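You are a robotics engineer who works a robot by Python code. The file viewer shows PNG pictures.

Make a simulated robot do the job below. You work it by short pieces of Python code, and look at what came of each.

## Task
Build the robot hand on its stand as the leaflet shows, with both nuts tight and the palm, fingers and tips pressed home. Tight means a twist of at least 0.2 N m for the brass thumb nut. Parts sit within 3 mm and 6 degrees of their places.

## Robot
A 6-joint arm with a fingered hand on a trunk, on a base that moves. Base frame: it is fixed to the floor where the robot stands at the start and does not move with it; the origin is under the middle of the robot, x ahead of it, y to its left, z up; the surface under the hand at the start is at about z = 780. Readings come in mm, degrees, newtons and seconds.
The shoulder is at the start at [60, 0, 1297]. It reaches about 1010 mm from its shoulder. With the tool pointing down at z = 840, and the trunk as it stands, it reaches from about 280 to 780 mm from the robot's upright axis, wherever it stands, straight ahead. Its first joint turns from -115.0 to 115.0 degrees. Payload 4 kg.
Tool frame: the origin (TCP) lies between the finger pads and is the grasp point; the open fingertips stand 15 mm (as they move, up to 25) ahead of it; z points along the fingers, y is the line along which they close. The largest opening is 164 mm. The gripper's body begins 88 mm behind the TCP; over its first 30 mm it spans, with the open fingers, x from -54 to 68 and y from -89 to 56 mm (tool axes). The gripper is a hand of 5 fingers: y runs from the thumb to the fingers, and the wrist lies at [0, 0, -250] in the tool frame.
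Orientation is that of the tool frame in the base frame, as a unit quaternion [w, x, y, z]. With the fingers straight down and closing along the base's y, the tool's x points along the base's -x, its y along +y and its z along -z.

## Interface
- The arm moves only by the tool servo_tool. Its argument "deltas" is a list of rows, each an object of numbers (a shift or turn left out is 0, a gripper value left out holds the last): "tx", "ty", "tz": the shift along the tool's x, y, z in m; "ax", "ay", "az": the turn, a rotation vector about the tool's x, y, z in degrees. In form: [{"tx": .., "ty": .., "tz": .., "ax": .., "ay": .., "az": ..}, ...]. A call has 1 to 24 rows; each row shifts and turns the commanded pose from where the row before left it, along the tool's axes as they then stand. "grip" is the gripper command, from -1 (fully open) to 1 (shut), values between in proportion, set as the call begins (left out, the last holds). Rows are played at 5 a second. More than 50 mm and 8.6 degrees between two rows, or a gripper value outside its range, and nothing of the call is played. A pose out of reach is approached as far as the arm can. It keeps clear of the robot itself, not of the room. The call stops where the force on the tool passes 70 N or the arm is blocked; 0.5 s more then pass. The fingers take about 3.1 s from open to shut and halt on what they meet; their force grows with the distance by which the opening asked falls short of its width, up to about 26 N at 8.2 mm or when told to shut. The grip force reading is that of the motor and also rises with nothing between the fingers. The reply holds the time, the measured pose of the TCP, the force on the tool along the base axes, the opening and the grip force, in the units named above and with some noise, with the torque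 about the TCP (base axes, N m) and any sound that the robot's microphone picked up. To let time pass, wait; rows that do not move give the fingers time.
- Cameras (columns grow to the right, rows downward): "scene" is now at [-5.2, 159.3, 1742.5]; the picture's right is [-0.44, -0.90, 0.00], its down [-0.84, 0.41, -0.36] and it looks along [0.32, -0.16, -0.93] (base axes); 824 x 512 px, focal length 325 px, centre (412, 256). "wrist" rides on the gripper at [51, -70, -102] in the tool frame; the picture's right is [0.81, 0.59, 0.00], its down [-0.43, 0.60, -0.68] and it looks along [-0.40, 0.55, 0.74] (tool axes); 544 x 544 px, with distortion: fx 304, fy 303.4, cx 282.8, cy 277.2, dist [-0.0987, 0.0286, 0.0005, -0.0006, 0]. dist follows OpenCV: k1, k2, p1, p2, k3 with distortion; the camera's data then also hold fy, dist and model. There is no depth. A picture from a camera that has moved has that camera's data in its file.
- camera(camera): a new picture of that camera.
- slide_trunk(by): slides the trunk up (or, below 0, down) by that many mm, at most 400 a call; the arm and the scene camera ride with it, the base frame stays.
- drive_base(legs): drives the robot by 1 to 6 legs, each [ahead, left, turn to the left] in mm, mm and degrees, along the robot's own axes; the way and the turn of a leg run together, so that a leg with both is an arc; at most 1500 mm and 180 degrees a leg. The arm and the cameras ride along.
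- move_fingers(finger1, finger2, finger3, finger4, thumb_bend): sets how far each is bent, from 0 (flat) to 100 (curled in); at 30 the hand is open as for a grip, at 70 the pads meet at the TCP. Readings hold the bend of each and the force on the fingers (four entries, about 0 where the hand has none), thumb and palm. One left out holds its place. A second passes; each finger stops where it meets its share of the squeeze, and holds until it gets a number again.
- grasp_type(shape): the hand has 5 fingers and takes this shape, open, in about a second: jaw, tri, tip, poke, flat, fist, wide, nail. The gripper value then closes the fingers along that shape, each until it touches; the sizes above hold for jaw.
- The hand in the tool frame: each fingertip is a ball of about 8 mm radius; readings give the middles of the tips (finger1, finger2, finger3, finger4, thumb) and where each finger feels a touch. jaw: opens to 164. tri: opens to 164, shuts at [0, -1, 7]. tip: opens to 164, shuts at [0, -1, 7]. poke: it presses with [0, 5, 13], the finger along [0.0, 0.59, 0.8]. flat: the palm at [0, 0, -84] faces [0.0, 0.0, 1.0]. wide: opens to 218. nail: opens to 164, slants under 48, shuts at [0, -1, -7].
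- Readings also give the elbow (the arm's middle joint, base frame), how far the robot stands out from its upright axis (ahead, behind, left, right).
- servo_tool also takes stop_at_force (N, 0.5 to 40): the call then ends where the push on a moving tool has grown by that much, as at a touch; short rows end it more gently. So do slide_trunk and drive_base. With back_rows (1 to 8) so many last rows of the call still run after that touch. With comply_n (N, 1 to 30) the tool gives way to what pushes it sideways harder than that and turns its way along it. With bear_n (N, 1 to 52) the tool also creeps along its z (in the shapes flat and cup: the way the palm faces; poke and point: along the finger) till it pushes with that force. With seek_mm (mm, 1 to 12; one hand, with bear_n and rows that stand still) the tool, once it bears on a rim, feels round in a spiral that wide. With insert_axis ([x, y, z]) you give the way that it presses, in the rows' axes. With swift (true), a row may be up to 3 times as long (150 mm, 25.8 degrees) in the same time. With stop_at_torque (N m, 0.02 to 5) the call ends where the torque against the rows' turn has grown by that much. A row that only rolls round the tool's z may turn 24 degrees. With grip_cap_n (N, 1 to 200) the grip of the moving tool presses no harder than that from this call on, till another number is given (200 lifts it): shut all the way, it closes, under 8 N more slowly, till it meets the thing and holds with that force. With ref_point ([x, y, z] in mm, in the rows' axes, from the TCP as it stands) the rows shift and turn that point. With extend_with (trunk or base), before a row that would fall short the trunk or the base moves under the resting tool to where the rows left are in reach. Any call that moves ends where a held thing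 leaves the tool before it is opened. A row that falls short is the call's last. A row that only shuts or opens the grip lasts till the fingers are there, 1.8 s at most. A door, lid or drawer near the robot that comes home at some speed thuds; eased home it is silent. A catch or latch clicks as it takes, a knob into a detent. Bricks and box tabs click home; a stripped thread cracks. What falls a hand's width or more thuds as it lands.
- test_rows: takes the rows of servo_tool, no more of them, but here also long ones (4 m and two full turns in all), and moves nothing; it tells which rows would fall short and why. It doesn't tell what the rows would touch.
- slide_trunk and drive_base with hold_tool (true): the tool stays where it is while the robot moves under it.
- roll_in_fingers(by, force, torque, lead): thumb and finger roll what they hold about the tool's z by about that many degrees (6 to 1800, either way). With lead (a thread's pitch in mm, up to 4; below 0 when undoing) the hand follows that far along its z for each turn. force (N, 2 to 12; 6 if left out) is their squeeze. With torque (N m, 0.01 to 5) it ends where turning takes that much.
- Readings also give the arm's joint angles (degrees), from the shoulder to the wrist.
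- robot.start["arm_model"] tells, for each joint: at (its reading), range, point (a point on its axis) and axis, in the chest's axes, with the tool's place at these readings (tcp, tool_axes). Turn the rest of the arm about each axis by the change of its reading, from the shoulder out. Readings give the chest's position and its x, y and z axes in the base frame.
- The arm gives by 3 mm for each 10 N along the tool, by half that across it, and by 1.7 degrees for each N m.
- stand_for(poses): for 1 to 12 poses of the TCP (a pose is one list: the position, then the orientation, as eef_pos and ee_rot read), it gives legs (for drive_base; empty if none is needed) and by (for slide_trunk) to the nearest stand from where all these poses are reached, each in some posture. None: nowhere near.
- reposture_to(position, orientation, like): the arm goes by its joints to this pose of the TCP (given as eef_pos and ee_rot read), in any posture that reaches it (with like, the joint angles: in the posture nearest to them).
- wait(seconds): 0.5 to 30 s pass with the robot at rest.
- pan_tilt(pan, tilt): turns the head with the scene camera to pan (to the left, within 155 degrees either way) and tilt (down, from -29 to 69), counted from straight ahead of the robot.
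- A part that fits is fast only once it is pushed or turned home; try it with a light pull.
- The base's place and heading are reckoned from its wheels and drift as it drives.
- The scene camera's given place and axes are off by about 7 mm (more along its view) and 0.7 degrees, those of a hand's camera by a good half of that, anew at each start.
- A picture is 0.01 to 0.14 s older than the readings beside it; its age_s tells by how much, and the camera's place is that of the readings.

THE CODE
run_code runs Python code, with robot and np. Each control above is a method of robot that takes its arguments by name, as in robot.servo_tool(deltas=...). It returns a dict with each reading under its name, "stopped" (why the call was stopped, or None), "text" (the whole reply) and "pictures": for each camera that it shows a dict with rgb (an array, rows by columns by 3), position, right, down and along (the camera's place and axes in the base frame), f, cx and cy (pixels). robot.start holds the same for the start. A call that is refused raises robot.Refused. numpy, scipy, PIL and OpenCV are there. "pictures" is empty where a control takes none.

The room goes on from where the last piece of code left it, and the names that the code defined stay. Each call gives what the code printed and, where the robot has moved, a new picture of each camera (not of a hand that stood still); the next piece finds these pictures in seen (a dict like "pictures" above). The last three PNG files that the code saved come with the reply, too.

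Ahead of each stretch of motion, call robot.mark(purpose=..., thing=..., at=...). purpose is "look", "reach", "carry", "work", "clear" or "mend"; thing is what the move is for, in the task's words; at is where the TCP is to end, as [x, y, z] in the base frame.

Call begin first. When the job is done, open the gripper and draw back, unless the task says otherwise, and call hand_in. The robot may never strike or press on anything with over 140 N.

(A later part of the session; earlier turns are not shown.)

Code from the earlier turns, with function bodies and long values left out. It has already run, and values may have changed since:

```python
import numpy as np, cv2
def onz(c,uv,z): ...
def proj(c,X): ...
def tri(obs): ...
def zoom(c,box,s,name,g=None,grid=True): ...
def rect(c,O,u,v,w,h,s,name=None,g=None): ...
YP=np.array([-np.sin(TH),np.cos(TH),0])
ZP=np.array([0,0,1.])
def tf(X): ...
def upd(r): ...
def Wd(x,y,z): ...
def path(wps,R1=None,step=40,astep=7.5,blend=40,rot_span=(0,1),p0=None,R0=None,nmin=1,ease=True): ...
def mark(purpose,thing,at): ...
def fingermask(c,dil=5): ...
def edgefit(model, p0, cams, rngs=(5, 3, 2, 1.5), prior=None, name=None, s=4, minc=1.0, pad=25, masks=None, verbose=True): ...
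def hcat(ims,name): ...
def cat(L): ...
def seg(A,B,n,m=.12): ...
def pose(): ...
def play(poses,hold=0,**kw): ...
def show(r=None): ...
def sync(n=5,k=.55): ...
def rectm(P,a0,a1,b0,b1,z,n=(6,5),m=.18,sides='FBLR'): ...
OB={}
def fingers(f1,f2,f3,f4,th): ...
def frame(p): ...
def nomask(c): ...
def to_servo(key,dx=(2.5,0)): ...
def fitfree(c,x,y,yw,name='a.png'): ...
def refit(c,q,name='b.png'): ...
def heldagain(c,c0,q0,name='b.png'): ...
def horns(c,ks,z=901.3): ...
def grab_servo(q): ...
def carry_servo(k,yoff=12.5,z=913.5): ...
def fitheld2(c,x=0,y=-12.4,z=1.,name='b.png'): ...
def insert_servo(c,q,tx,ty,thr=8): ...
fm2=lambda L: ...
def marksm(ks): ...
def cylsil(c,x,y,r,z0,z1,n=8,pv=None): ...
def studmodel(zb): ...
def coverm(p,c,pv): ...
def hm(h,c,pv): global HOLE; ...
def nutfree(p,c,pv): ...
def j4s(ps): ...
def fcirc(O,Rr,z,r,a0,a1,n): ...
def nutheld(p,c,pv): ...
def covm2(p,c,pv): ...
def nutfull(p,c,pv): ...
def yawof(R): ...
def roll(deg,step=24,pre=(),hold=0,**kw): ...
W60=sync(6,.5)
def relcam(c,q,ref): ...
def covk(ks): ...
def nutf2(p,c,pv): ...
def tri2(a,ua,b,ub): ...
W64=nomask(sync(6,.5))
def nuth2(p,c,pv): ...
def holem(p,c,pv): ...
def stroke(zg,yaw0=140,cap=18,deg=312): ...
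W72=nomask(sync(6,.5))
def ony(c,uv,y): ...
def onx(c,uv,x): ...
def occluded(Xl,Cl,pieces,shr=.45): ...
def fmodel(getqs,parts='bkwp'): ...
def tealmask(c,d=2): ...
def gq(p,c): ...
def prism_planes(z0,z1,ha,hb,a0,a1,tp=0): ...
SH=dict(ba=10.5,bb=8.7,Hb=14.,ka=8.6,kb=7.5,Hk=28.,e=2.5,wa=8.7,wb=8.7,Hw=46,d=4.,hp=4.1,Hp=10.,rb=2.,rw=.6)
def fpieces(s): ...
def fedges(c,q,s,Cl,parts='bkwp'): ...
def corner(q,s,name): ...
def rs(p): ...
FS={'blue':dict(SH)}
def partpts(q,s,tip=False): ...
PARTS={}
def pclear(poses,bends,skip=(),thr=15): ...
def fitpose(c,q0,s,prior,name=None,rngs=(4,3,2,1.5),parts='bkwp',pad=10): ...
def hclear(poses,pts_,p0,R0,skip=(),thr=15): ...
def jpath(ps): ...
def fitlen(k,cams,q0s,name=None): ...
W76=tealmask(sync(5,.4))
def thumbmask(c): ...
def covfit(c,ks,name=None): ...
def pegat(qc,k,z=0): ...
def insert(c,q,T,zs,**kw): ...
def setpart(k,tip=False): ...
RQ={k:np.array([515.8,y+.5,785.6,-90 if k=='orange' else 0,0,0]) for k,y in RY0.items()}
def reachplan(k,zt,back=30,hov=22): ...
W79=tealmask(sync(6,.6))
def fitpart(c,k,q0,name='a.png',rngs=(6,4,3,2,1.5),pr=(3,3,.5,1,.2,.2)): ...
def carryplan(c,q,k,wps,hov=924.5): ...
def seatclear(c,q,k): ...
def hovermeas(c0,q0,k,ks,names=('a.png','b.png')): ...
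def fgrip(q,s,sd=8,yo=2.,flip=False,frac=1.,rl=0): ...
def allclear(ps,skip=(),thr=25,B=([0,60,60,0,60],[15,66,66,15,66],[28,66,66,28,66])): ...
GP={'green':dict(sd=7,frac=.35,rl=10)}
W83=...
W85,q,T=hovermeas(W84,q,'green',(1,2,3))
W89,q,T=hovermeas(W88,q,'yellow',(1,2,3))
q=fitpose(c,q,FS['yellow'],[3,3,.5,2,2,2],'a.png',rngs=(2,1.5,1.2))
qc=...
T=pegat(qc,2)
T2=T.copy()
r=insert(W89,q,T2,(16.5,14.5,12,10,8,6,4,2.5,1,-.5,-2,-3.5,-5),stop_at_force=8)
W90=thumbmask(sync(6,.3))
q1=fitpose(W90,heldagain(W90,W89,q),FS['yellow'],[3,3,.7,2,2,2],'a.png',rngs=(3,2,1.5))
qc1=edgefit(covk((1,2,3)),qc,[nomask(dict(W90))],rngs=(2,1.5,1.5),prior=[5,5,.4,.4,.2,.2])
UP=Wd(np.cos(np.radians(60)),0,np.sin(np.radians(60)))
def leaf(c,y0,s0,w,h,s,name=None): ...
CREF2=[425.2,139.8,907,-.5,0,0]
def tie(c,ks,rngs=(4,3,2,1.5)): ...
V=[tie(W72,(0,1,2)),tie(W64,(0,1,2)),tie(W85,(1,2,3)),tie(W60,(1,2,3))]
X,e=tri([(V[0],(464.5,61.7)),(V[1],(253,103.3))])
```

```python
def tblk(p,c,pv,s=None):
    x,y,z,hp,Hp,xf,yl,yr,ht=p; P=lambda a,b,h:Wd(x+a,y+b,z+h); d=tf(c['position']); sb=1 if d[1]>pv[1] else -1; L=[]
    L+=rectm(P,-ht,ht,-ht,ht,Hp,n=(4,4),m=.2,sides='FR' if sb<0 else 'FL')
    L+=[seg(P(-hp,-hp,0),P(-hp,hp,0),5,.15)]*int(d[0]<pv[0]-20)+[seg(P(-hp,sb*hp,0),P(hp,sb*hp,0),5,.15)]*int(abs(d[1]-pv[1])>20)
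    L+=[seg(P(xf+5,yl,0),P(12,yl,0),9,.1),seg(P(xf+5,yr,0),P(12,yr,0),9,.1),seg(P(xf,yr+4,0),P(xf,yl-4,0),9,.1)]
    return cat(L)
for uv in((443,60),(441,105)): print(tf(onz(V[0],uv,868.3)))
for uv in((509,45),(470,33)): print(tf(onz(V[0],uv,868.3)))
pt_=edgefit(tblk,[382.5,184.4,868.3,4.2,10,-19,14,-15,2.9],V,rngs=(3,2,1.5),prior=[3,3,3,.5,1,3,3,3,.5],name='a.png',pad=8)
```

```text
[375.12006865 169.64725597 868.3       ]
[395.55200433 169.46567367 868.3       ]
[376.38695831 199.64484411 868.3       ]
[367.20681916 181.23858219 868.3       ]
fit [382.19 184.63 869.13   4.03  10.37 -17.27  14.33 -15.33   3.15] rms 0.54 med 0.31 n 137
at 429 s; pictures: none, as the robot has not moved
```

```python
pt_=edgefit(tblk,pt_,V[:3],rngs=(2,1.5),prior=[3,3,3,.5,1,3,3,3,.5],name='b.png',pad=8)
TP=np.array([pt_[0],pt_[1],pt_[2],-90.5,0,0])
OB['tblock']=(382.5,184.2,0,36,30,849,869.5); OB['tpeg']=(382.3,184.6,0,8.4,8.4,869,879.5)
RQ['orange']=np.array([515.6,-59.5,785.6,-90,0,0]); PARTS['orange']=partpts(RQ['orange'],FS['orange'])
for flip in(False,True):
  for frac in(1,.6):
    for rl in(-25,-15,0,15,25):
        g=dict(sd=7.5,frac=frac,rl=rl,flip=flip); pg,Rg=fgrip(RQ['orange'],FS['orange'],**g)
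        if tf(-Rg[:,2])[0]>.01: continue
        ps=[(pg-Rg[:,2]*40,Rg),(pg,Rg),(pg+ZP*20,Rg)]
        pt,Rt=fgrip(TP,FS['orange'],**g); pq=[(pt+ZP*25,Rt),(pt,Rt),(pt-Rt[:,2]*30,Rt)]
        print(flip,frac,rl,tf(-Rg[:,2]).round(2),allclear(ps,('orange',),15),'\n     ',allclear(pq,thr=15),jpath([ps[1],pq[0],pq[1]]))
```

```text
fit [382.41 184.48 868.74   4.2   10.21 -17.37  14.58 -15.19   3.01] rms 0.56 med 0.18 n 121
False 1 0 [-0.    0.35  0.94] {'leaflet': (-10.5, 'f1.2')} 
      {'m_yellow': (-12.8, 'f2.0'), 'm_red': (-10.4, 'f2.1'), 'cover': (4.3, 'f2.2'), 'm_green': (8.6, 'f2.0'), 'nut1': (11.6, 'f1.1'), 's3': (14.8, 'f2.2'), 's2': (15.0, 'f2.2')} [[33, 38, 109, -38, 31, 100], [1, 4, 139, -29, 44, 122], [1, 8, 140, -32, 40, 126]]
False 1 15 [-0.26  0.33  0.91] {'leaflet': (-5.8, 'f1.2')} 
      {'m_yellow': (-8.3, 'f2.1'), 'm_red': (-4.0, 'f2.1'), 'cover': (6.3, 'f2.2'), 'nut1': (12.7, 'f1.1'), 'm_green': (13.6, 'f2.1')} [[36, 33, 120, 111, -12, -52], [0, -1, 147, 136, -33, -43, np.float64(14.8)], [0, 4, 147, 130, -30, -36, np.float64(16.8)]]
False 1 25 [-0.42  0.31  0.85] {'leaflet': (10.3, 'f1.2')} 
      {'m_yellow': (1.5, 'f2.1'), 'm_red': (2.4, 'f2.1'), 'cover': (7.8, 'f2.2'), 'nut1': (14.7, 'f1.2')} [[40, 32, 126, 23, -10, 33], [-2, 0, 147, 125, -30, -32, np.float64(48.8)], [-2, 5, 147, 116, -27, -22, np.float64(50.3)]]
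False 0.6 0 [-0.    0.21  0.98] {'leaflet': (-10.3, 'f1.2')} 
      {'m_yellow': (-13.3, 'f2.0'), 'm_red': (-7.3, 'f2.1'), 'm_green': (-1.0, 'f2.0'), 'cover': (1.9, 'f2.2'), 's2': (11.8, 'f2.2'), 's3': (11.8, 'f2.2'), 'nut1': (12.6, 'f1.1')} [[36, 38, 106, -21, 32, 81], [7, 2, 140, -19, 41, 108], [7, 6, 140, -21, 36, 111]]
False 0.6 15 [-0.26  0.2   0.94] {'leaflet': (-2.6, 'f1.2')} 
      {'m_yellow': (-9.2, 'f2.0'), 'm_red': (0.5, 'f2.1'), 'm_green': (3.7, 'f2.0'), 'cover': (4.8, 'f2.2'), 'nut1': (13.7, 'f1.2')} [[40, 33, 117, -15, 11, 73], [7, -4, 147, -29, 27, 118, np.float64(17.2)], [7, 1, 147, -34, 23, 124, np.float64(19.9)]]
False 0.6 25 [-0.42  0.19  0.89] {'leaflet': (13.9, 'f1.2')} 
      {'m_yellow': (1.0, 'f2.1'), 'm_red': (3.7, 'f2.2'), 'cover': (6.3, 'f2.2'), 'm_green': (9.7, 'f2.1')} [[43, 32, 123, 126, 5, -70], [6, -3, 147, 143, -22, -54, np.float64(51.4)], [6, 3, 147, 132, -18, -43, np.float64(53.8)]]
True 1 -25 [-0.42  0.31  0.85] {'nut2': (14.3, 'body')} 
      {'cover': (-4.6, 'f3.2'), 'nut1': (6.8, 'f3.2'), 'm_red': (6.8, 'f4.1')} [[39, 32, 126, -157, 11, 33], [22, 1, 147, -164, -8, 56, np.float64(110.9)], [20, 7, 147, -164, -2, 57, np.float64(107.6)]]
True 1 -15 [-0.26  0.33  0.91] {'leaflet': (6.0, 'f4.2')} 
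      {'cover': (-7.2, 'f3.2'), 'nut1': (4.7, 'f3.2'), 'm_red': (8.0, 'f4.1')} [[36, 33, 120, -70, 12, -51], [-1, -1, 147, -45, 33, -42, np.float64(14.5)], [-1, 4, 147, -51, 30, -35, np.float64(16.3)]]
True 1 0 [-0.    0.35  0.94] {'leaflet': (-9.3, 'f4.2')} 
      {'cover': (-8.6, 'f3.2'), 'nut1': (1.1, 'f3.2'), 'm_yellow': (12.8, 'f5.0'), 'm_red': (12.9, 'f4.0')} [[32, 38, 109, -38, 31, -79], [1, 5, 139, -29, 44, -57], [1, 9, 139, -32, 40, -54]]
True 0.6 -25 [-0.42  0.19  0.89] {} 
      {'cover': (-1.3, 'f3.2'), 'm_red': (2.4, 'f4.1'), 'nut1': (6.8, 'f3.2'), 'm_yellow': (10.8, 'f4.1')} [[43, 32, 124, -50, -5, -74], [5, -3, 147, -38, 22, -52, np.float64(51.3)], [5, 3, 147, -49, 19, -41, np.float64(53.7)]]
True 0.6 -15 [-0.26  0.2   0.94] {'leaflet': (4.5, 'f4.2')} 
      {'cover': (-4.2, 'f3.2'), 'nut1': (4.6, 'f3.2'), 'm_red': (5.6, 'f4.0'), 'm_yellow': (12.4, 'f4.1')} [[40, 33, 118, -16, 11, -105], [6, -3, 147, -29, 27, -61, np.float64(17.1)], [6, 2, 147, -35, 23, -55, np.float64(19.7)]]
True 0.6 0 [-0.    0.21  0.98] {'leaflet': (-9.7, 'f4.2')} 
      {'cover': (-8.1, 'f3.2'), 'nut1': (0.7, 'f3.2'), 'm_red': (11.7, 'f4.0'), 'm_yellow': (12.8, 'f5.0'), 'm_green': (13.5, 'f5.0')} [[36, 38, 106, -21, 32, -98], [7, 2, 140, -19, 41, -71], [7, 6, 140, -21, 36, -69]]
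at 429 s; pictures: b.png
```

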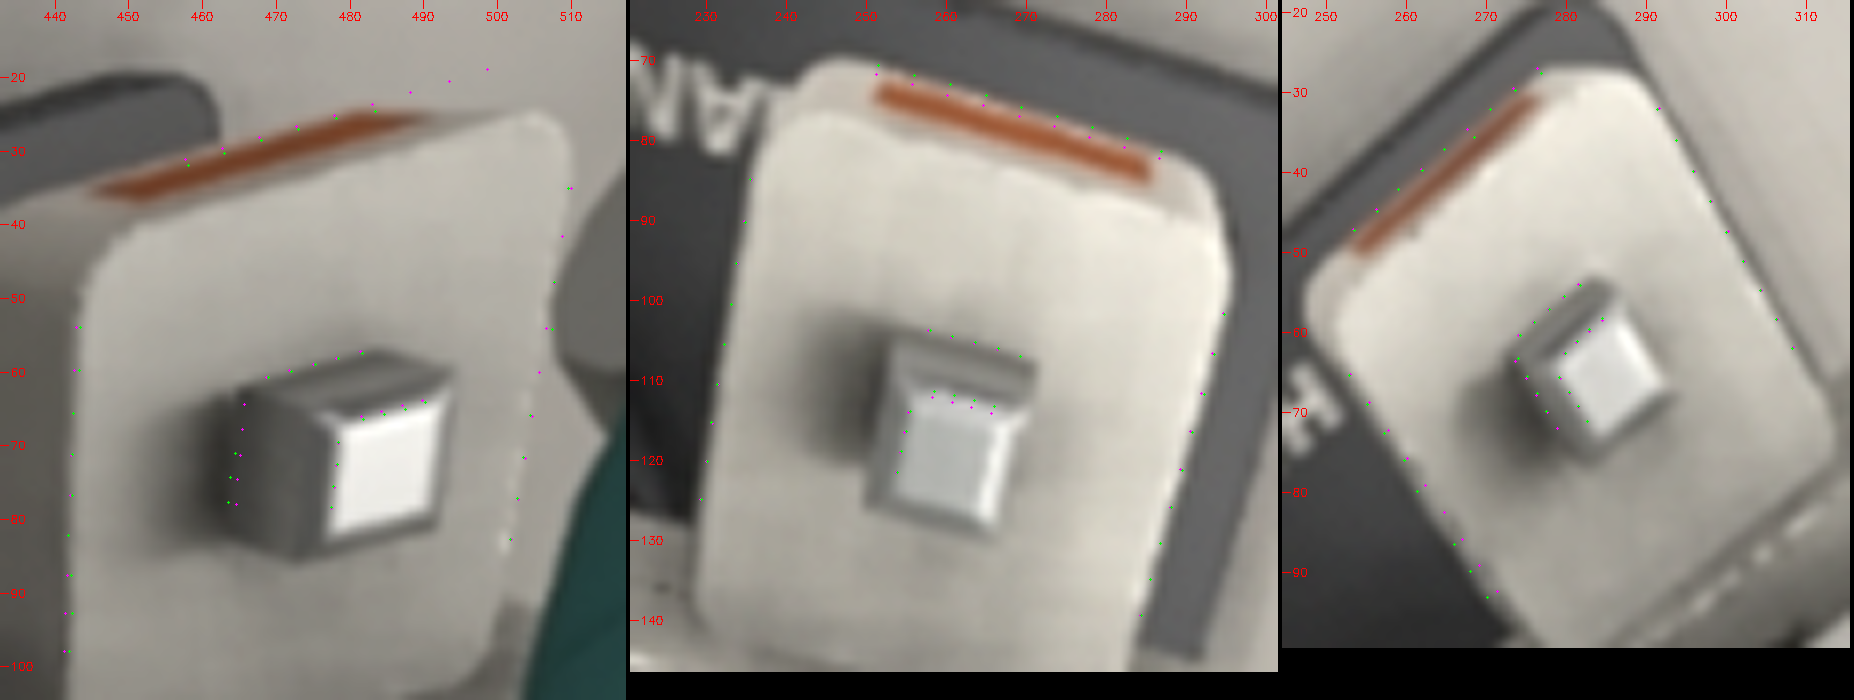

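```python
OB['cover']=(425.5,139.8,-.5,50,151,901,907)
for frac,rl,sd in((1,0,7),(1,-5,7),(.8,-5,6.5),(.8,0,6.5),(.6,-5,6.5)):
  for b4 in(38,45):
    g=dict(sd=sd,frac=frac,rl=rl,flip=True); pg,Rg=fgrip(RQ['orange'],FS['orange'],**g)
    ps=[(pg-Rg[:,2]*40,Rg),(pg,Rg),(pg+ZP*20,Rg)]
    pt,Rt=fgrip(TP,FS['orange'],**g); pq=[(pt+ZP*25,Rt),(pt,Rt)]; pr_=[(pt+Wd(-2.5,0,0),Rt),(pt+Wd(-4,0,0)-Rt[:,2]*35,Rt)]
    print(frac,rl,b4,allclear(ps,('orange',),15,B=([20,60,60,b4,60],)),'\n    closed',allclear(pq,thr=12,B=([20,66.5,66.5,b4,66],)),'\n    open',allclear(pr_,thr=12,B=([20,63.5,63.5,b4,62],)),jpath([ps[1],pq[0],pq[1]]))
```

```text
1 0 38 {'leaflet': (11.6, 'f4.2')} 
    closed {'cover': (-1.5, 'f3.2'), 'nut1': (2.1, 'f3.1'), 'm_red': (6.5, 'f4.1'), 'm_yellow': (10.2, 'f4.2')} 
    open {'cover': (-2.8, 'f3.2'), 'nut1': (3.9, 'f3.1'), 'm_red': (4.0, 'f4.1'), 'm_yellow': (8.1, 'f4.2')} [[32, 38, 109, -38, 31, -79], [1, 5, 139, -29, 44, -57], [1, 8, 139, -32, 40, -54]]
1 0 45 {} 
    closed {'m_red': (-5.9, 'f4.2'), 'cover': (-1.5, 'f3.2'), 'nut1': (2.1, 'f3.1'), 'm_yellow': (5.2, 'f4.2'), 's3': (9.9, 'f4.2')} 
    open {'m_red': (-8.3, 'f4.2'), 'cover': (-2.8, 'f3.2'), 'nut1': (3.7, 'f4.2'), 'm_yellow': (4.9, 'f4.2'), 's3': (9.9, 'f4.2')} [[32, 38, 109, -38, 31, -79], [1, 5, 139, -29, 44, -57], [1, 8, 139, -32, 40, -54]]
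1 -5 38 {'leaflet': (14.6, 'f4.2')} 
    closed {'cover': (-0.4, 'f3.2'), 'nut1': (4.2, 'f3.1'), 'm_red': (5.2, 'f4.2'), 'm_yellow': (11.2, 'f4.2')} 
    open {'cover': (-1.5, 'f3.2'), 'm_red': (2.7, 'f4.2'), 'nut1': (5.8, 'f3.1'), 'm_yellow': (9.3, 'f4.2')} [[33, 36, 113, -43, 24, -75], [0, 2, 143, -34, 40, -53], [0, 6, 143, -37, 36, -48]]
1 -5 45 {} 
    closed {'m_red': (-6.1, 'f4.2'), 'cover': (-0.4, 'f3.2'), 'nut1': (3.8, 'f4.2'), 'm_yellow': (6.7, 'f4.2')} 
    open {'m_red': (-8.9, 'f4.2'), 'cover': (-1.5, 'f3.2'), 'nut1': (3.5, 'f4.2'), 'm_yellow': (6.6, 'f4.2')} [[33, 36, 113, -43, 24, -75], [0, 2, 143, -34, 40, -53], [0, 6, 143, -37, 36, -48]]
0.8 -5 38 {'leaflet': (14.2, 'f4.2')} 
    closed {'cover': (0.4, 'f3.2'), 'nut1': (3.7, 'f3.1'), 'm_red': (5.1, 'f4.2'), 'm_yellow': (10.8, 'f4.2')} 
    open {'cover': (-0.7, 'f3.2'), 'm_red': (2.7, 'f4.2'), 'nut1': (5.5, 'f3.1'), 'm_yellow': (8.8, 'f4.2')} [[35, 36, 112, -32, 24, -87], [3, 0, 143, -28, 37, -60], [3, 4, 144, -32, 33, -56]]
0.8 -5 45 {} 
    closed {'m_red': (-6.1, 'f4.2'), 'cover': (0.4, 'f3.2'), 'nut1': (3.7, 'f3.1'), 'm_yellow': (6.2, 'f4.2')} 
    open {'m_red': (-8.8, 'f4.2'), 'cover': (-0.7, 'f3.2'), 'nut1': (5.0, 'f4.2'), 'm_yellow': (6.1, 'f4.2')} [[35, 36, 112, -32, 24, -87], [3, 0, 143, -28, 37, -60], [3, 4, 144, -32, 33, -56]]
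0.8 0 38 {'leaflet': (11.1, 'f4.2')} 
    closed {'cover': (-0.3, 'f3.2'), 'nut1': (1.6, 'f3.1'), 'm_red': (6.5, 'f4.1'), 'm_yellow': (10.1, 'f4.2')} 
    open {'cover': (-1.6, 'f3.2'), 'nut1': (3.6, 'f3.1'), 'm_red': (4.0, 'f4.1'), 'm_yellow': (7.9, 'f4.2'), 's3': (11.8, 'f4.2')} [[34, 38, 108, -29, 31, -89], [4, 3, 139, -24, 42, -64], [4, 7, 140, -26, 38, -61]]
0.8 0 45 {} 
    closed {'m_red': (-5.9, 'f4.2'), 'cover': (-0.3, 'f3.2'), 'nut1': (1.6, 'f3.1'), 'm_yellow': (5.1, 'f4.2'), 's3': (9.2, 'f4.2')} 
    open {'m_red': (-8.4, 'f4.2'), 'cover': (-1.6, 'f3.2'), 'nut1': (3.6, 'f3.1'), 'm_yellow': (4.7, 'f4.2'), 's3': (9.2, 'f4.2')} [[34, 38, 108, -29, 31, -89], [4, 3, 139, -24, 42, -64], [4, 7, 140, -26, 38, -61]]
0.6 -5 38 {'leaflet': (13.6, 'f4.2')} 
    closed {'cover': (1.0, 'f3.2'), 'nut1': (3.1, 'f3.1'), 'm_red': (4.9, 'f4.2'), 'm_yellow': (10.3, 'f4.1')} 
    open {'cover': (-0.1, 'f3.2'), 'm_red': (2.5, 'f4.2'), 'nut1': (5.1, 'f3.1'), 'm_yellow': (8.3, 'f4.2')} [[37, 36, 110, -21, 25, -99], [6, -1, 143, -22, 35, -68], [6, 3, 144, -25, 31, -65]]
0.6 -5 45 {} 
    closed {'m_red': (-6.1, 'f4.2'), 'cover': (1.0, 'f3.2'), 'nut1': (3.1, 'f3.1'), 'm_yellow': (5.5, 'f4.2')} 
    open {'m_red': (-8.9, 'f4.2'), 'cover': (-0.1, 'f3.2'), 'nut1': (5.1, 'f3.1'), 'm_yellow': (5.5, 'f4.2')} [[37, 36, 110, -21, 25, -99], [6, -1, 143, -22, 35, -68], [6, 3, 144, -25, 31, -65]]
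at 429 s; pictures: none, as the robot has not moved
```

```python
FS['orange'].update(Hk=27.6,Hw=50.)
cams=[tealmask(W79),tealmask(W83)]
fitlen('orange',cams,[[515.5,-59.5,785.55,-90],[515.2,-58.8,785.8,-90]],'a.png')
PARTS['orange']=partpts(RQ['orange'],FS['orange'])
for frac,rl,sd in((.6,-5,5),(.4,-5,4.5),(.4,-7,4.5)):
  for b4 in(30,34):
    g=dict(sd=sd,frac=frac,rl=rl,flip=True); pg,Rg=fgrip(RQ['orange'],FS['orange'],**g)
    ps=[(pg-Rg[:,2]*40,Rg),(pg,Rg),(pg+ZP*20,Rg)]
    pt,Rt=fgrip(TP,FS['orange'],**g); pq=[(pt+ZP*60,Rt),(pt,Rt)]; pr_=[(pt+Wd(-2,0,0),Rt),(pt+Wd(-2,0,0)-Rt[:,2]*45,Rt)]
    print(frac,rl,b4,allclear(ps,('orange',),15,B=([20,60,60,b4,60],)),'\n    closed',allclear(pq,thr=12,B=([20,66.5,66.5,b4,66],)),'\n    open',allclear(pr_,thr=12,B=([20,63.5,63.5,b4,62],)),jpath([ps[1],pq[0],pq[1]]))
```

```text
fit [-0.35 -2.45 -2.61 19.83 52.34  8.14] rms 0.5 med 0.31 n 121
0.6 -5 30 {'leaflet': (2.2, 'f4.2')} 
    closed {'cover': (3.3, 'f3.2'), 'nut1': (3.6, 'f3.1'), 'm_red': (11.0, 'f4.0')} 
    open {'cover': (1.9, 'f3.2'), 'nut1': (4.7, 'f3.1'), 'm_red': (9.3, 'f4.0')} [[38, 36, 109, -12, 27, -108], [9, -7, 142, -13, 41, -78], [9, 2, 144, -18, 31, -73]]
0.6 -5 34 {'leaflet': (8.5, 'f4.2')} 
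    closed {'cover': (3.3, 'f3.2'), 'nut1': (3.6, 'f3.1'), 'm_red': (11.1, 'f4.1')} 
    open {'cover': (1.9, 'f3.2'), 'nut1': (4.7, 'f3.1'), 'm_red': (9.2, 'f4.1'), 'm_yellow': (11.5, 'f4.1')} [[38, 36, 109, -12, 27, -108], [9, -7, 142, -13, 41, -78], [9, 2, 144, -18, 31, -73]]
0.4 -5 30 {'leaflet': (1.8, 'f4.2')} 
    closed {'nut1': (4.0, 'f3.1'), 'cover': (4.0, 'f3.2'), 'm_red': (10.9, 'f4.0')} 
    open {'cover': (3.0, 'f3.2'), 'nut1': (4.6, 'f3.1'), 'm_red': (9.2, 'f4.0'), 'm_yellow': (10.8, 'f4.0')} [[40, 36, 108, -5, 29, -115], [11, -7, 142, -9, 41, -84], [11, 2, 144, -12, 30, -81]]
0.4 -5 34 {'leaflet': (8.2, 'f4.2')} 
    closed {'nut1': (4.0, 'f3.1'), 'cover': (4.0, 'f3.2'), 'm_red': (11.0, 'f4.1')} 
    open {'cover': (3.0, 'f3.2'), 'nut1': (4.6, 'f3.1'), 'm_red': (9.1, 'f4.1'), 'm_yellow': (10.6, 'f4.1')} [[40, 36, 108, -5, 29, -115], [11, -7, 142, -9, 41, -84], [11, 2, 144, -12, 30, -81]]
0.4 -7 30 {'leaflet': (3.6, 'f4.2')} 
    closed {'cover': (4.3, 'f3.2'), 'nut1': (5.0, 'f3.1'), 'm_red': (9.9, 'f4.0'), 'm_yellow': (11.3, 'f4.0')} 
    open {'cover': (3.3, 'f3.2'), 'nut1': (5.5, 'f3.1'), 'm_red': (8.3, 'f4.0'), 'm_yellow': (9.8, 'f4.0')} [[40, 35, 110, -4, 26, -117], [11, -9, 143, -9, 39, -84], [11, 1, 145, -12, 28, -80]]
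0.4 -7 34 {'leaflet': (9.8, 'f4.2')} 
    closed {'cover': (4.3, 'f3.2'), 'nut1': (5.0, 'f3.1'), 'm_red': (10.0, 'f4.1'), 'm_yellow': (11.6, 'f4.0')} 
    open {'cover': (3.3, 'f3.2'), 'nut1': (5.5, 'f3.1'), 'm_red': (8.1, 'f4.1'), 'm_yellow': (10.1, 'f4.1')} [[40, 35, 110, -4, 26, -117], [11, -9, 143, -9, 39, -84], [11, 1, 145, -12, 28, -80]]
at 429 s; pictures: a.png
```

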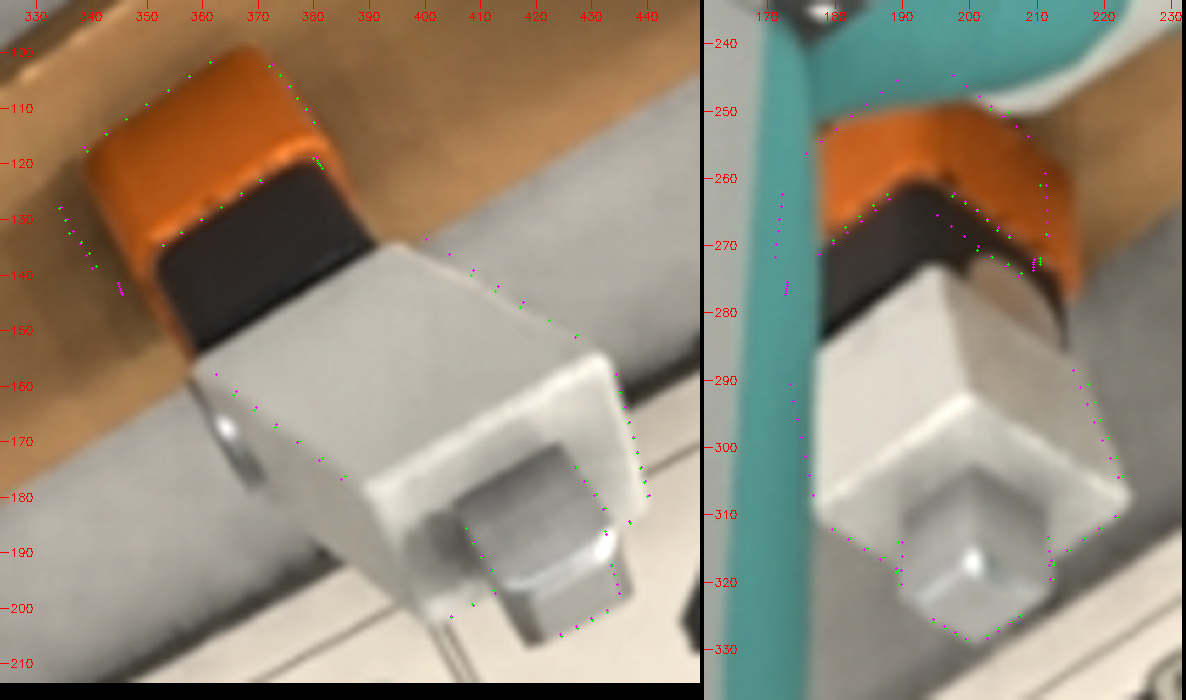

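```python
fedges0=fedges
def fedges(c,q,s,Cl,parts='bkwp'):
    X,T=fedges0(c,q,s,Cl,parts)
    if s.get('db'):
        O,Rr=frame(q); z=(X-O)@Rr[:,2]; X=X+np.outer(np.clip((z-s['Hk'])/(s['Hw']-s['Hk']),0,1)*s['db'],Rr[:,1])
    return X,T
FS['orange']=dict(SH); FS['orange'].update(ba=SH['bb'],bb=SH['ba'],ka=SH['kb'],kb=SH['ka'],wa=SH['wb'],wb=SH['wa'],Hk=27.5,Hw=49.5,d=7.,e=0,db=1e-3)
cams=[tealmask(W79),tealmask(W83),tealmask(W76)]
Q0=[[515.5,-59.5,785.55],[515.2,-58.8,785.8],[515.8,-59.5,785.6]]
ko=['Hk','Hw','d','db','wa','wb']
def go_(p,c):
    i=[id(x) for x in cams].index(id(c)); s=dict(FS['orange']); s.update(zip(ko,p[6:])); return [Q0[i][0]+p[2*i],Q0[i][1]+p[2*i+1],Q0[i][2],-89.5,0,0],s
po=edgefit(fmodel(go_),[0]*6+[FS['orange'][k] for k in ko],cams,rngs=(6,4,3,2,1.5),prior=[1]*6+[3,3,2,2,.5,.5],name='a.png',pad=8)
print(dict(zip(ko,po[6:].round(2))))
```

```text
fit [-4.200e-01 -9.600e-01  1.000e-02  8.100e-01 -3.200e-01 -1.620e+00
  2.340e+01  5.147e+01  6.400e+00 -1.940e+00  8.580e+00  8.420e+00] rms 0.56 med 0.32 n 191
{'Hk': np.float64(23.4), 'Hw': np.float64(51.47), 'd': np.float64(6.4), 'db': np.float64(-1.94), 'wa': np.float64(8.58), 'wb': np.float64(8.42)}
at 429 s; pictures: a.png
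```

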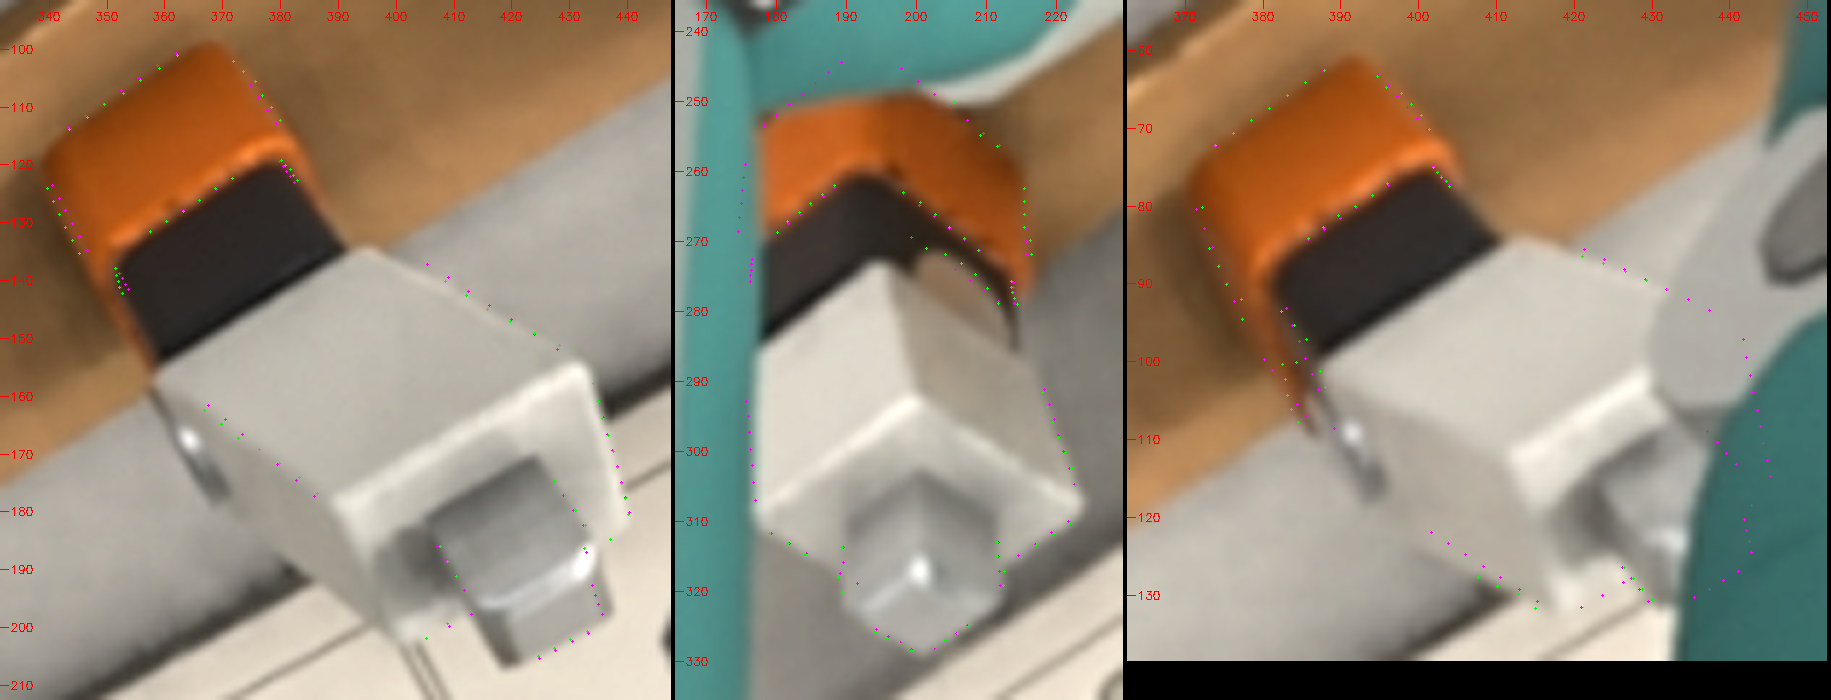

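```python
FS['orange'].update(Hk=28.,Hw=51.,d=6.4,db=-1.9,wa=8.5,wb=8.6)
partpts0=partpts; fgrip1=fgrip
def partpts(q,s,tip=False):
    X=partpts0(q,s,tip)
    if s.get('db'):
        O,Rr=frame(q); z=(X-O)@Rr[:,2]; X=X+np.outer(np.clip((z-s['Hk'])/(s['Hw']-s['Hk']),0,1)*s['db'],Rr[:,1])
    return X
def fgrip(q,s,**kw):
    p,R=fgrip1(q,s,**kw); return p+frame(q)[1][:,1]*s.get('db',0)*(1-kw.get('sd',8)/(s['Hw']-s['Hk'])),R
RQ['orange']=np.array([515.4,-59.9,785.6,-89.5,0,0]); PARTS['orange']=partpts(RQ['orange'],FS['orange'])
GP['orange']=dict(sd=6,frac=.75,rl=-5,flip=True)
pg,Rg=fgrip(RQ['orange'],FS['orange'],**GP['orange']); print(tf(pg),tf(-Rg[:,2]))
pt,Rt=fgrip(TP,FS['orange'],**GP['orange']); print(allclear([(pt+ZP*60,Rt),(pt,Rt)],thr=12,B=([20,66.5,66.5,35,66],)),allclear([(pt+Wd(-1.5,0,0),Rt),(pt+Wd(-2,0,0)-Rt[:,2]*45,Rt)],thr=12,B=([20,63,63,35,62],)))
p,R=pose(); a=p-R[:,2]*30+ZP*5; b=pg-Rg[:,2]*55
ps=path([a,Wd(420,125,1030),Wd(470,-35,1005),b,pg],Rg,step=42,astep=8.4,blend=35,rot_span=(.1,.82))
BO=[20,60,60,35,60]
print(len(ps),allclear([pose()]+ps,B=(BO,),thr=20),jpath(ps))
```

```text
[513.35888607 -51.85831436 836.7569147 ] [-0.08890973  0.20060639  0.9756291 ]
{'cover': (2.9, 'f3.2'), 'nut1': (3.9, 'f3.1'), 'm_red': (8.1, 'f4.2'), 'm_yellow': (10.8, 'f4.1')} {'cover': (0.3, 'f3.2'), 'nut1': (4.8, 'f3.1'), 'm_red': (6.6, 'f4.2'), 'm_yellow': (9.6, 'f4.1')}
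18 {'m_yellow': (8.0, 'f5.2'), 'orange': (9.2, 'f3.2'), 'm_green': (9.3, 'f3.2'), 'leaflet': (10.8, 'f4.2'), 'm_red': (11.8, 'f5.2'), 'm_blue': (13.0, 'f4.2')} [[24, -5, 140, 9, 33, -18], [25, -8, 140, 8, 36, -18], [27, -9, 137, 7, 40, -24], [30, -6, 134, 7, 43, -34], [32, -3, 131, 5, 44, -43], [34, 0, 128, 4, 44, -52], [36, 3, 125, 2, 45, -61], [38, 6, 122, 1, 45, -69], [39, 9, 119, -1, 45, -77], [40, 12, 116, -3, 45, -85], [40, 16, 115, -5, 42, -91], [39, 19, 114, -8, 39, -96], [38, 22, 114, -11, 36, -100], [37, 25, 114, -15, 33, -104], [37, 28, 113, -16, 30, -104], [37, 32, 112, -18, 28, -103], [37, 34, 111, -19, 26, -102], [38, 36, 110, -19, 25, -101]]
at 429 s; pictures: none, as the robot has not moved
```

```python
mark('clear','yellow finger',a)
r=fingers(20,60,60,35,60)
if max(r['finger forces'])<1:
    mark('reach','orange thumb',pg); r=play(ps,hold=1); show(r); print(r['bend'],r['fingertips'])
    W91=tealmask(sync(6,.6)); q,h=fitpart(W91,'orange',RQ['orange'])
    pg2,Rg2=fgrip(q,FS['orange'],**GP['orange']); print(tf(pg2-pose()[0]),h)
```

```text
t 430.1 cmd [420.6 152.8 976. ] cam-cmd [1.  1.8 0.3] eef-cmd [ 0.6  0.4 -0.9] rot [-0.05 -0.08 -0.23] 
   F [-0.1 -0.  -0.6] T [-0.    0.01  0.01] open 83.0 gf 0.1 ff [0.0, 0.0, 0.0, 0.0, 0.0, 0.0] J [24.5, -4.2, 0.0, 140.4, 8.9, 31.3, -19.1] ['mean force: [-0.25, -0.33, 0.54]']
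    [18.0, 61.0, 61.0, 32.0, 60.0] [[98.4, -31.4, 1.5], [15.2, 21.1, 5.7], [-16.5, 22.4, 5.8], [-82.3, -26.9, 6.2], [1.0, -29.0, 6.3]] None
t 434.8 cmd [513.4 -51.9 836.8] cam-cmd [ 0.7 -1.  -0.3] eef-cmd [ 1.8 -2.4 -0.5] rot [0.06 0.03 0.23] 
   F [-0.1  1.   0.9] T [ 0.03  0.01 -0.01] open 83.0 gf 0.0 ff [0.1, 0.0, 0.0, 0.1, 0.1, 0.0] J [37.8, 35.3, 0.0, 110.6, -18.7, 25.3, -101.6] []
[18.0, 60.0, 60.0, 35.0, 60.0] [[98.4, -31.4, 1.5], [17.3, 23.2, 5.2], [-17.2, 22.7, 6.0], [-74.9, -25.5, 7.5], [1.0, -29.0, 6.3]]
fit [ 5.1588e+02 -6.0940e+01  7.8550e+02 -8.9890e+01 -8.0000e-02 -5.3000e-01
  2.7750e+01  5.0910e+01] rms 0.56 med 0.31 n 78
[-0.67017383  0.06359619  0.09732533] [27.74680139 50.90866291]
at 435 s; pictures: scene, wrist, a.png
```

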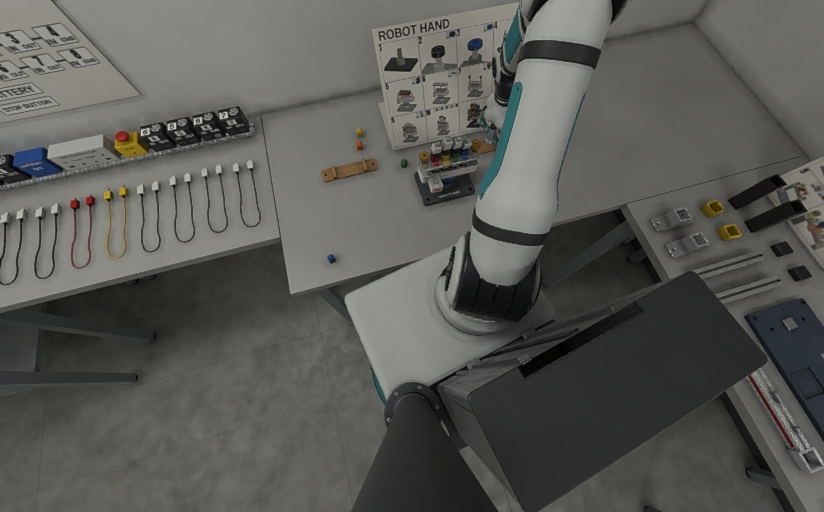

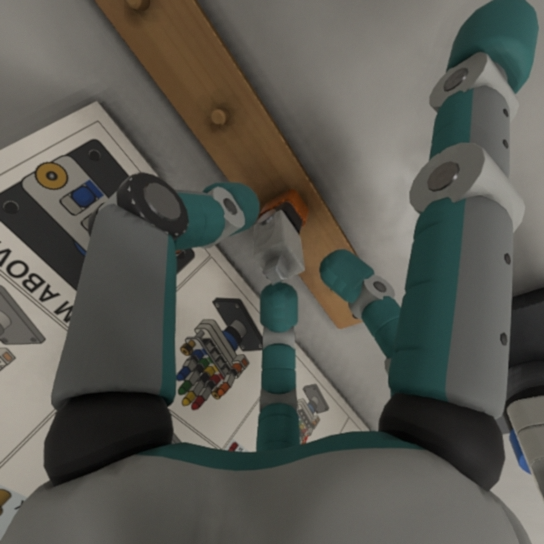

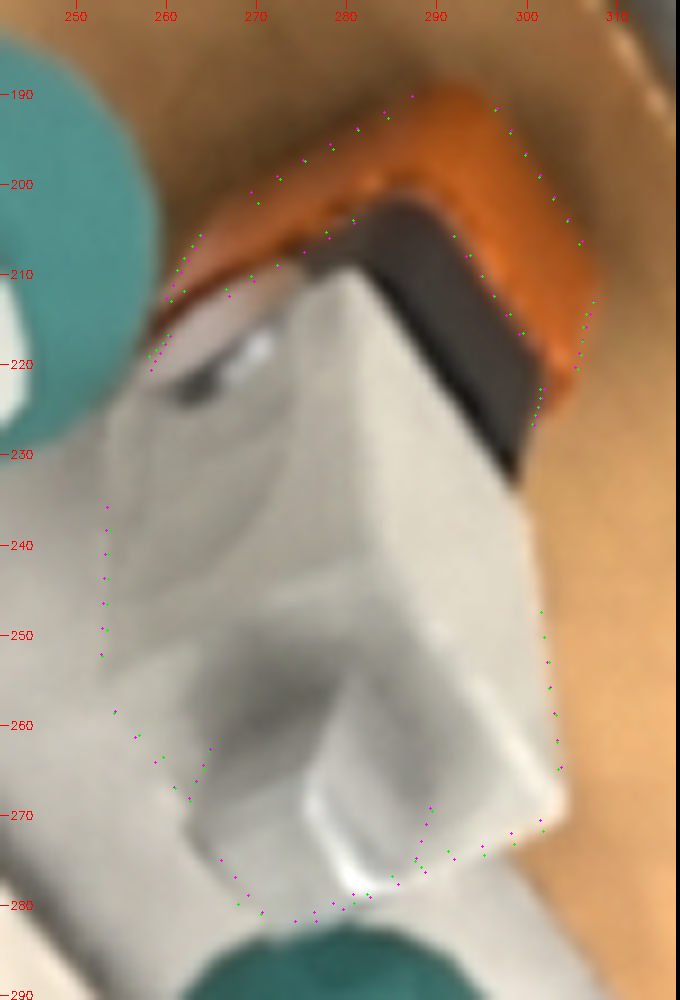

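```python
fedges1=fedges
def fedges(c,q,s,Cl,parts='bkwp'):
    X,T=fedges1(c,q,s,Cl,parts)
    if s.get('db') and Cl[1]<-14 and 'k' in parts:
        O,Rr=frame(q); P=lambda a,b,z:O+Rr@np.array([a,b,z]); X2,T2=seg(P(-s['wa'],-s['wb'],s['Hk']),P(s['wa'],-s['wb'],s['Hk']),8,.15); X=np.vstack([X,X2]); T=np.vstack([T,T2])
    return X,T
cams=[tealmask(W79),tealmask(W83),tealmask(W91)]
Q0=[[515.1,-60.4,785.55],[515.2,-58,785.8],[515.9,-60.9,785.5]]
po=edgefit(fmodel(go_),[0]*6+[FS['orange'][k] for k in ko],cams,rngs=(3,2,1.5),prior=[1]*6+[2,2,2,2,.5,.5],name='a.png',pad=8)
print(dict(zip(ko,po[6:].round(2)))); FS['orange'].update(zip(ko,map(float,po[6:])))
q=np.array(go_(po,W91)[0]); pg2,Rg2=fgrip(q,FS['orange'],**GP['orange']); print(tf(pg2-pose()[0]))
p,R=pose(); d=tf(pg2-p)
r=play([(p+Wd(d[0],d[1],0),R)],grip_cap_n=34); show(r)
r=upd(robot.move_fingers(finger2=68.6,finger3=68.6,thumb_bend=69)); show(r); print(r['bend'],r['fingertips'],r['touch'])
W92=thumbmask(sync(6,.3))
q=fitpose(W92,q,FS['orange'],[3,3,.5,2,2,2],'b.png',rngs=(4,3,2,1.5))
```

```text
fit [ 2.000e-02  3.000e-02  2.200e-01  6.000e-02 -1.900e-01 -3.000e-02
  2.901e+01  5.160e+01  6.450e+00 -2.360e+00  8.470e+00  8.690e+00] rms 0.5 med 0.32 n 234
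{'Hk': np.float64(29.01), 'Hw': np.float64(51.6), 'd': np.float64(6.45), 'db': np.float64(-2.36), 'wa': np.float64(8.47), 'wb': np.float64(8.69)}
[-0.74116359  0.0224925   0.72940176]
t 435.5 cmd [513.3 -52.9 836.5] cam-cmd [-0.9  1.8  0.3] eef-cmd [-0.8  0.3  0.6] rot [-0.01  0.01  0.18] 
   F [ 0.7 -0.4  0.5] T [0.01 0.02 0.  ] open 88.0 gf 0.0 ff [0.0, 0.1, 0.0, 0.0, 0.0, 0.0] J [37.8, 35.1, 0.0, 110.8, -18.8, 25.2, -101.6] []
t 436.8 cmd [513.3 -52.9 836.5] cam-cmd [-0.4  1.6  2. ] eef-cmd [-0.9  0.2  3.1] rot [ 0.01 -0.03  0.13] 
   F [-0.2 -0.2  5.1] T [0.02 0.01 0.03] open 85.9 gf 12.9 ff [0.0, 7.1, 5.3, 0.0, 13.2, 0.1] J [37.8, 35.0, 0.0, 110.8, -18.7, 25.4, -101.6] ['mean force: [-0.07, -0.03, 1.57]']
[19.0, 63.0, 62.0, 35.0, 70.0] [[97.9, -31.8, 0.7], [10.1, 16.8, 10.6], [-11.1, 17.5, 10.5], [-74.9, -25.5, 7.5], [0.5, -11.1, 8.2]] [None, [7.1, 12.1, 9.7], [-9.7, 11.7, 9.4], None, [0.2, -5.0, 8.8]]
fit [ 5.1576e+02 -6.0470e+01  7.8543e+02 -9.1690e+01  1.8900e+00 -4.0000e-02] rms 0.73 med 0.26 n 50
at 437 s; pictures: scene, wrist, a.png, b.png
```

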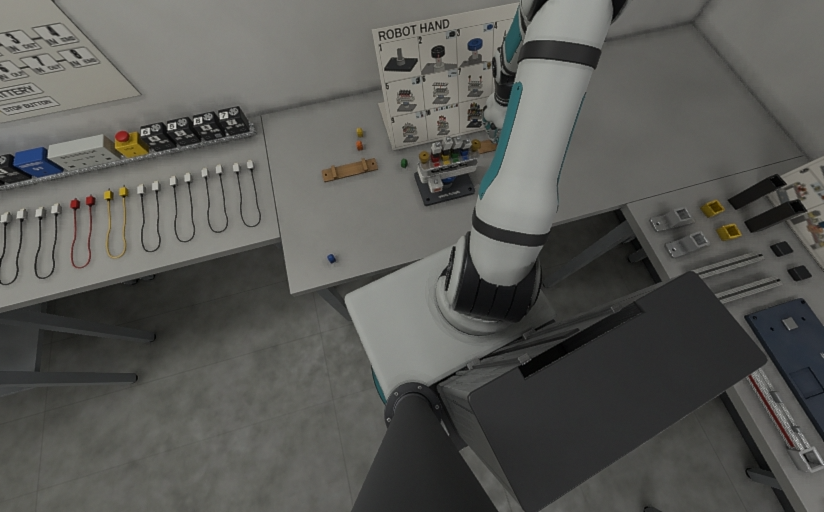

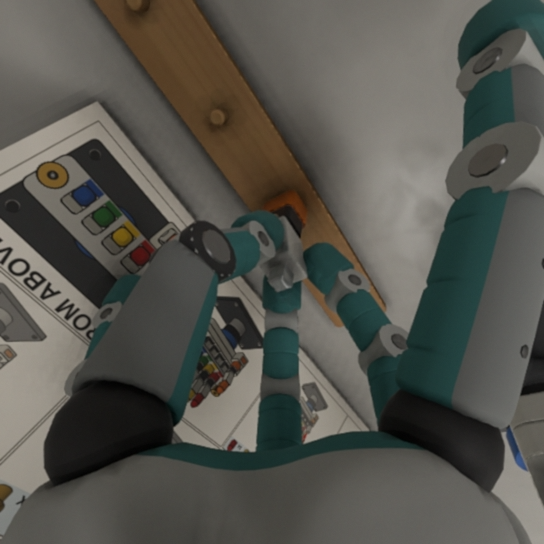

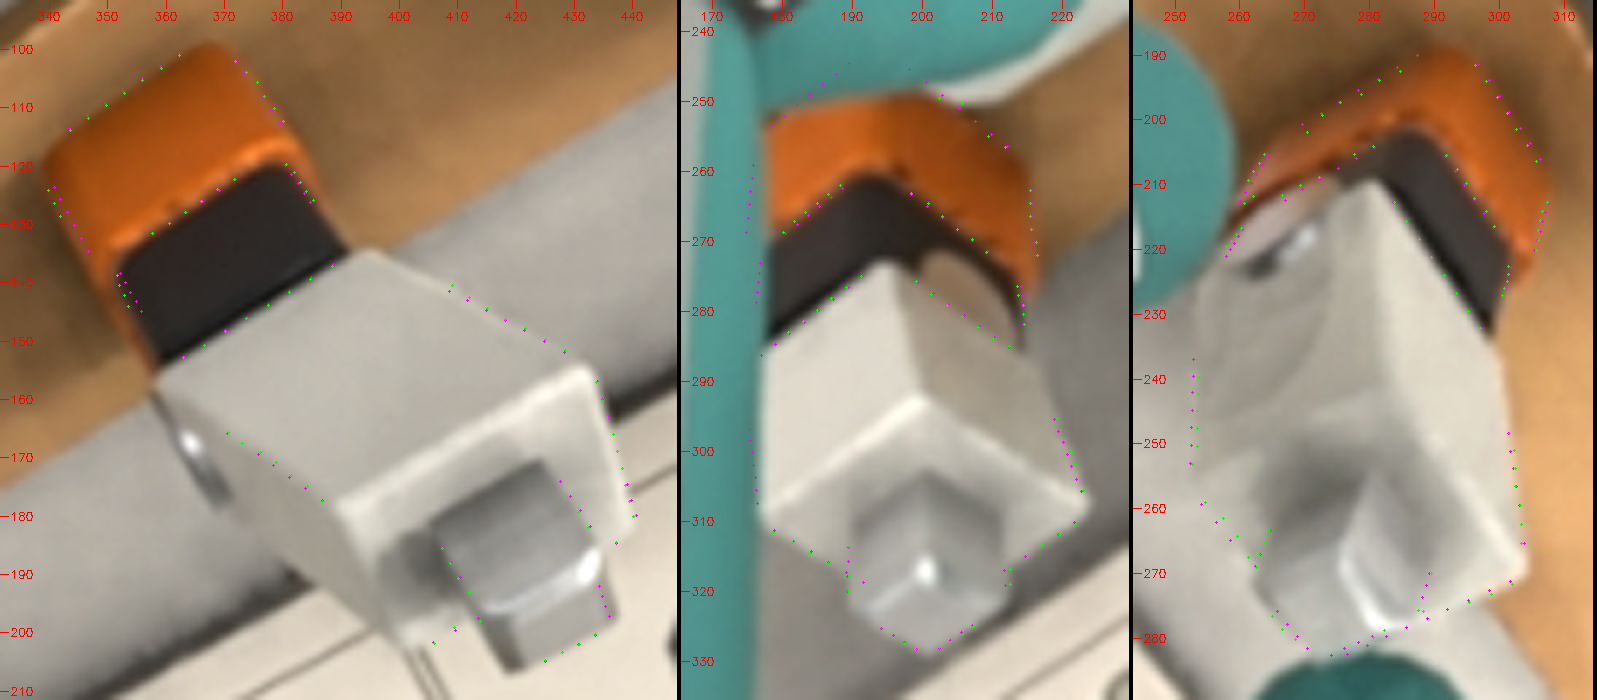

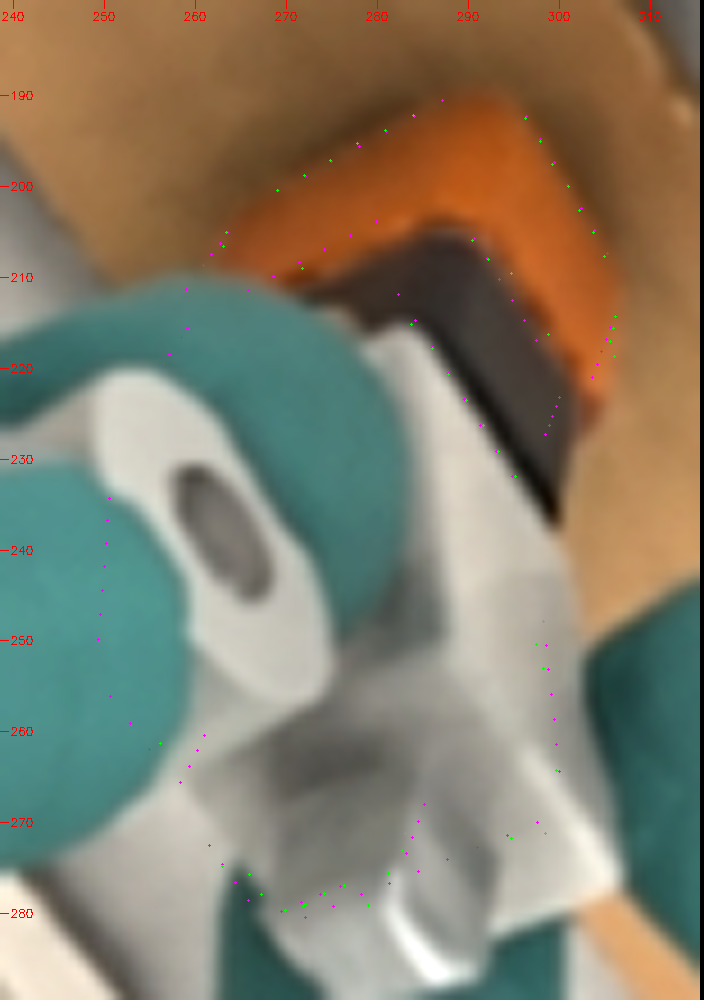

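```python
def thumbmask(c,vmax=256,umax=283):
    m=fingermask(c,2); m[:,umax:]=False; m[vmax:,:]=False; m[:195,:]=False; c['_m']=m; return c
def omask(c):
    m=np.zeros((544,544),np.uint8); cv2.fillPoly(m,[np.array([(200,208),(266,207),(280,215),(287,232),(284,250),(272,260),(258,270),(200,290)])],1); c['_m']=m>0; return c
W92=omask(sync(6,.6)); print(tf(pose()[0]))
q=fitpose(W92,[515.8,-60.2,785.8,-90,-5.5,0],FS['orange'],[3,3,.7,2,3,3],'b.png',rngs=(4,3,2,1.5))
```

```text
[512.89442982 -52.2292677  838.36635104]
fit [ 5.1562e+02 -6.0380e+01  7.8611e+02 -9.3820e+01 -5.6700e+00  4.5000e-01] rms 0.49 med 0.2 n 64
at 437 s; pictures: b.png
```

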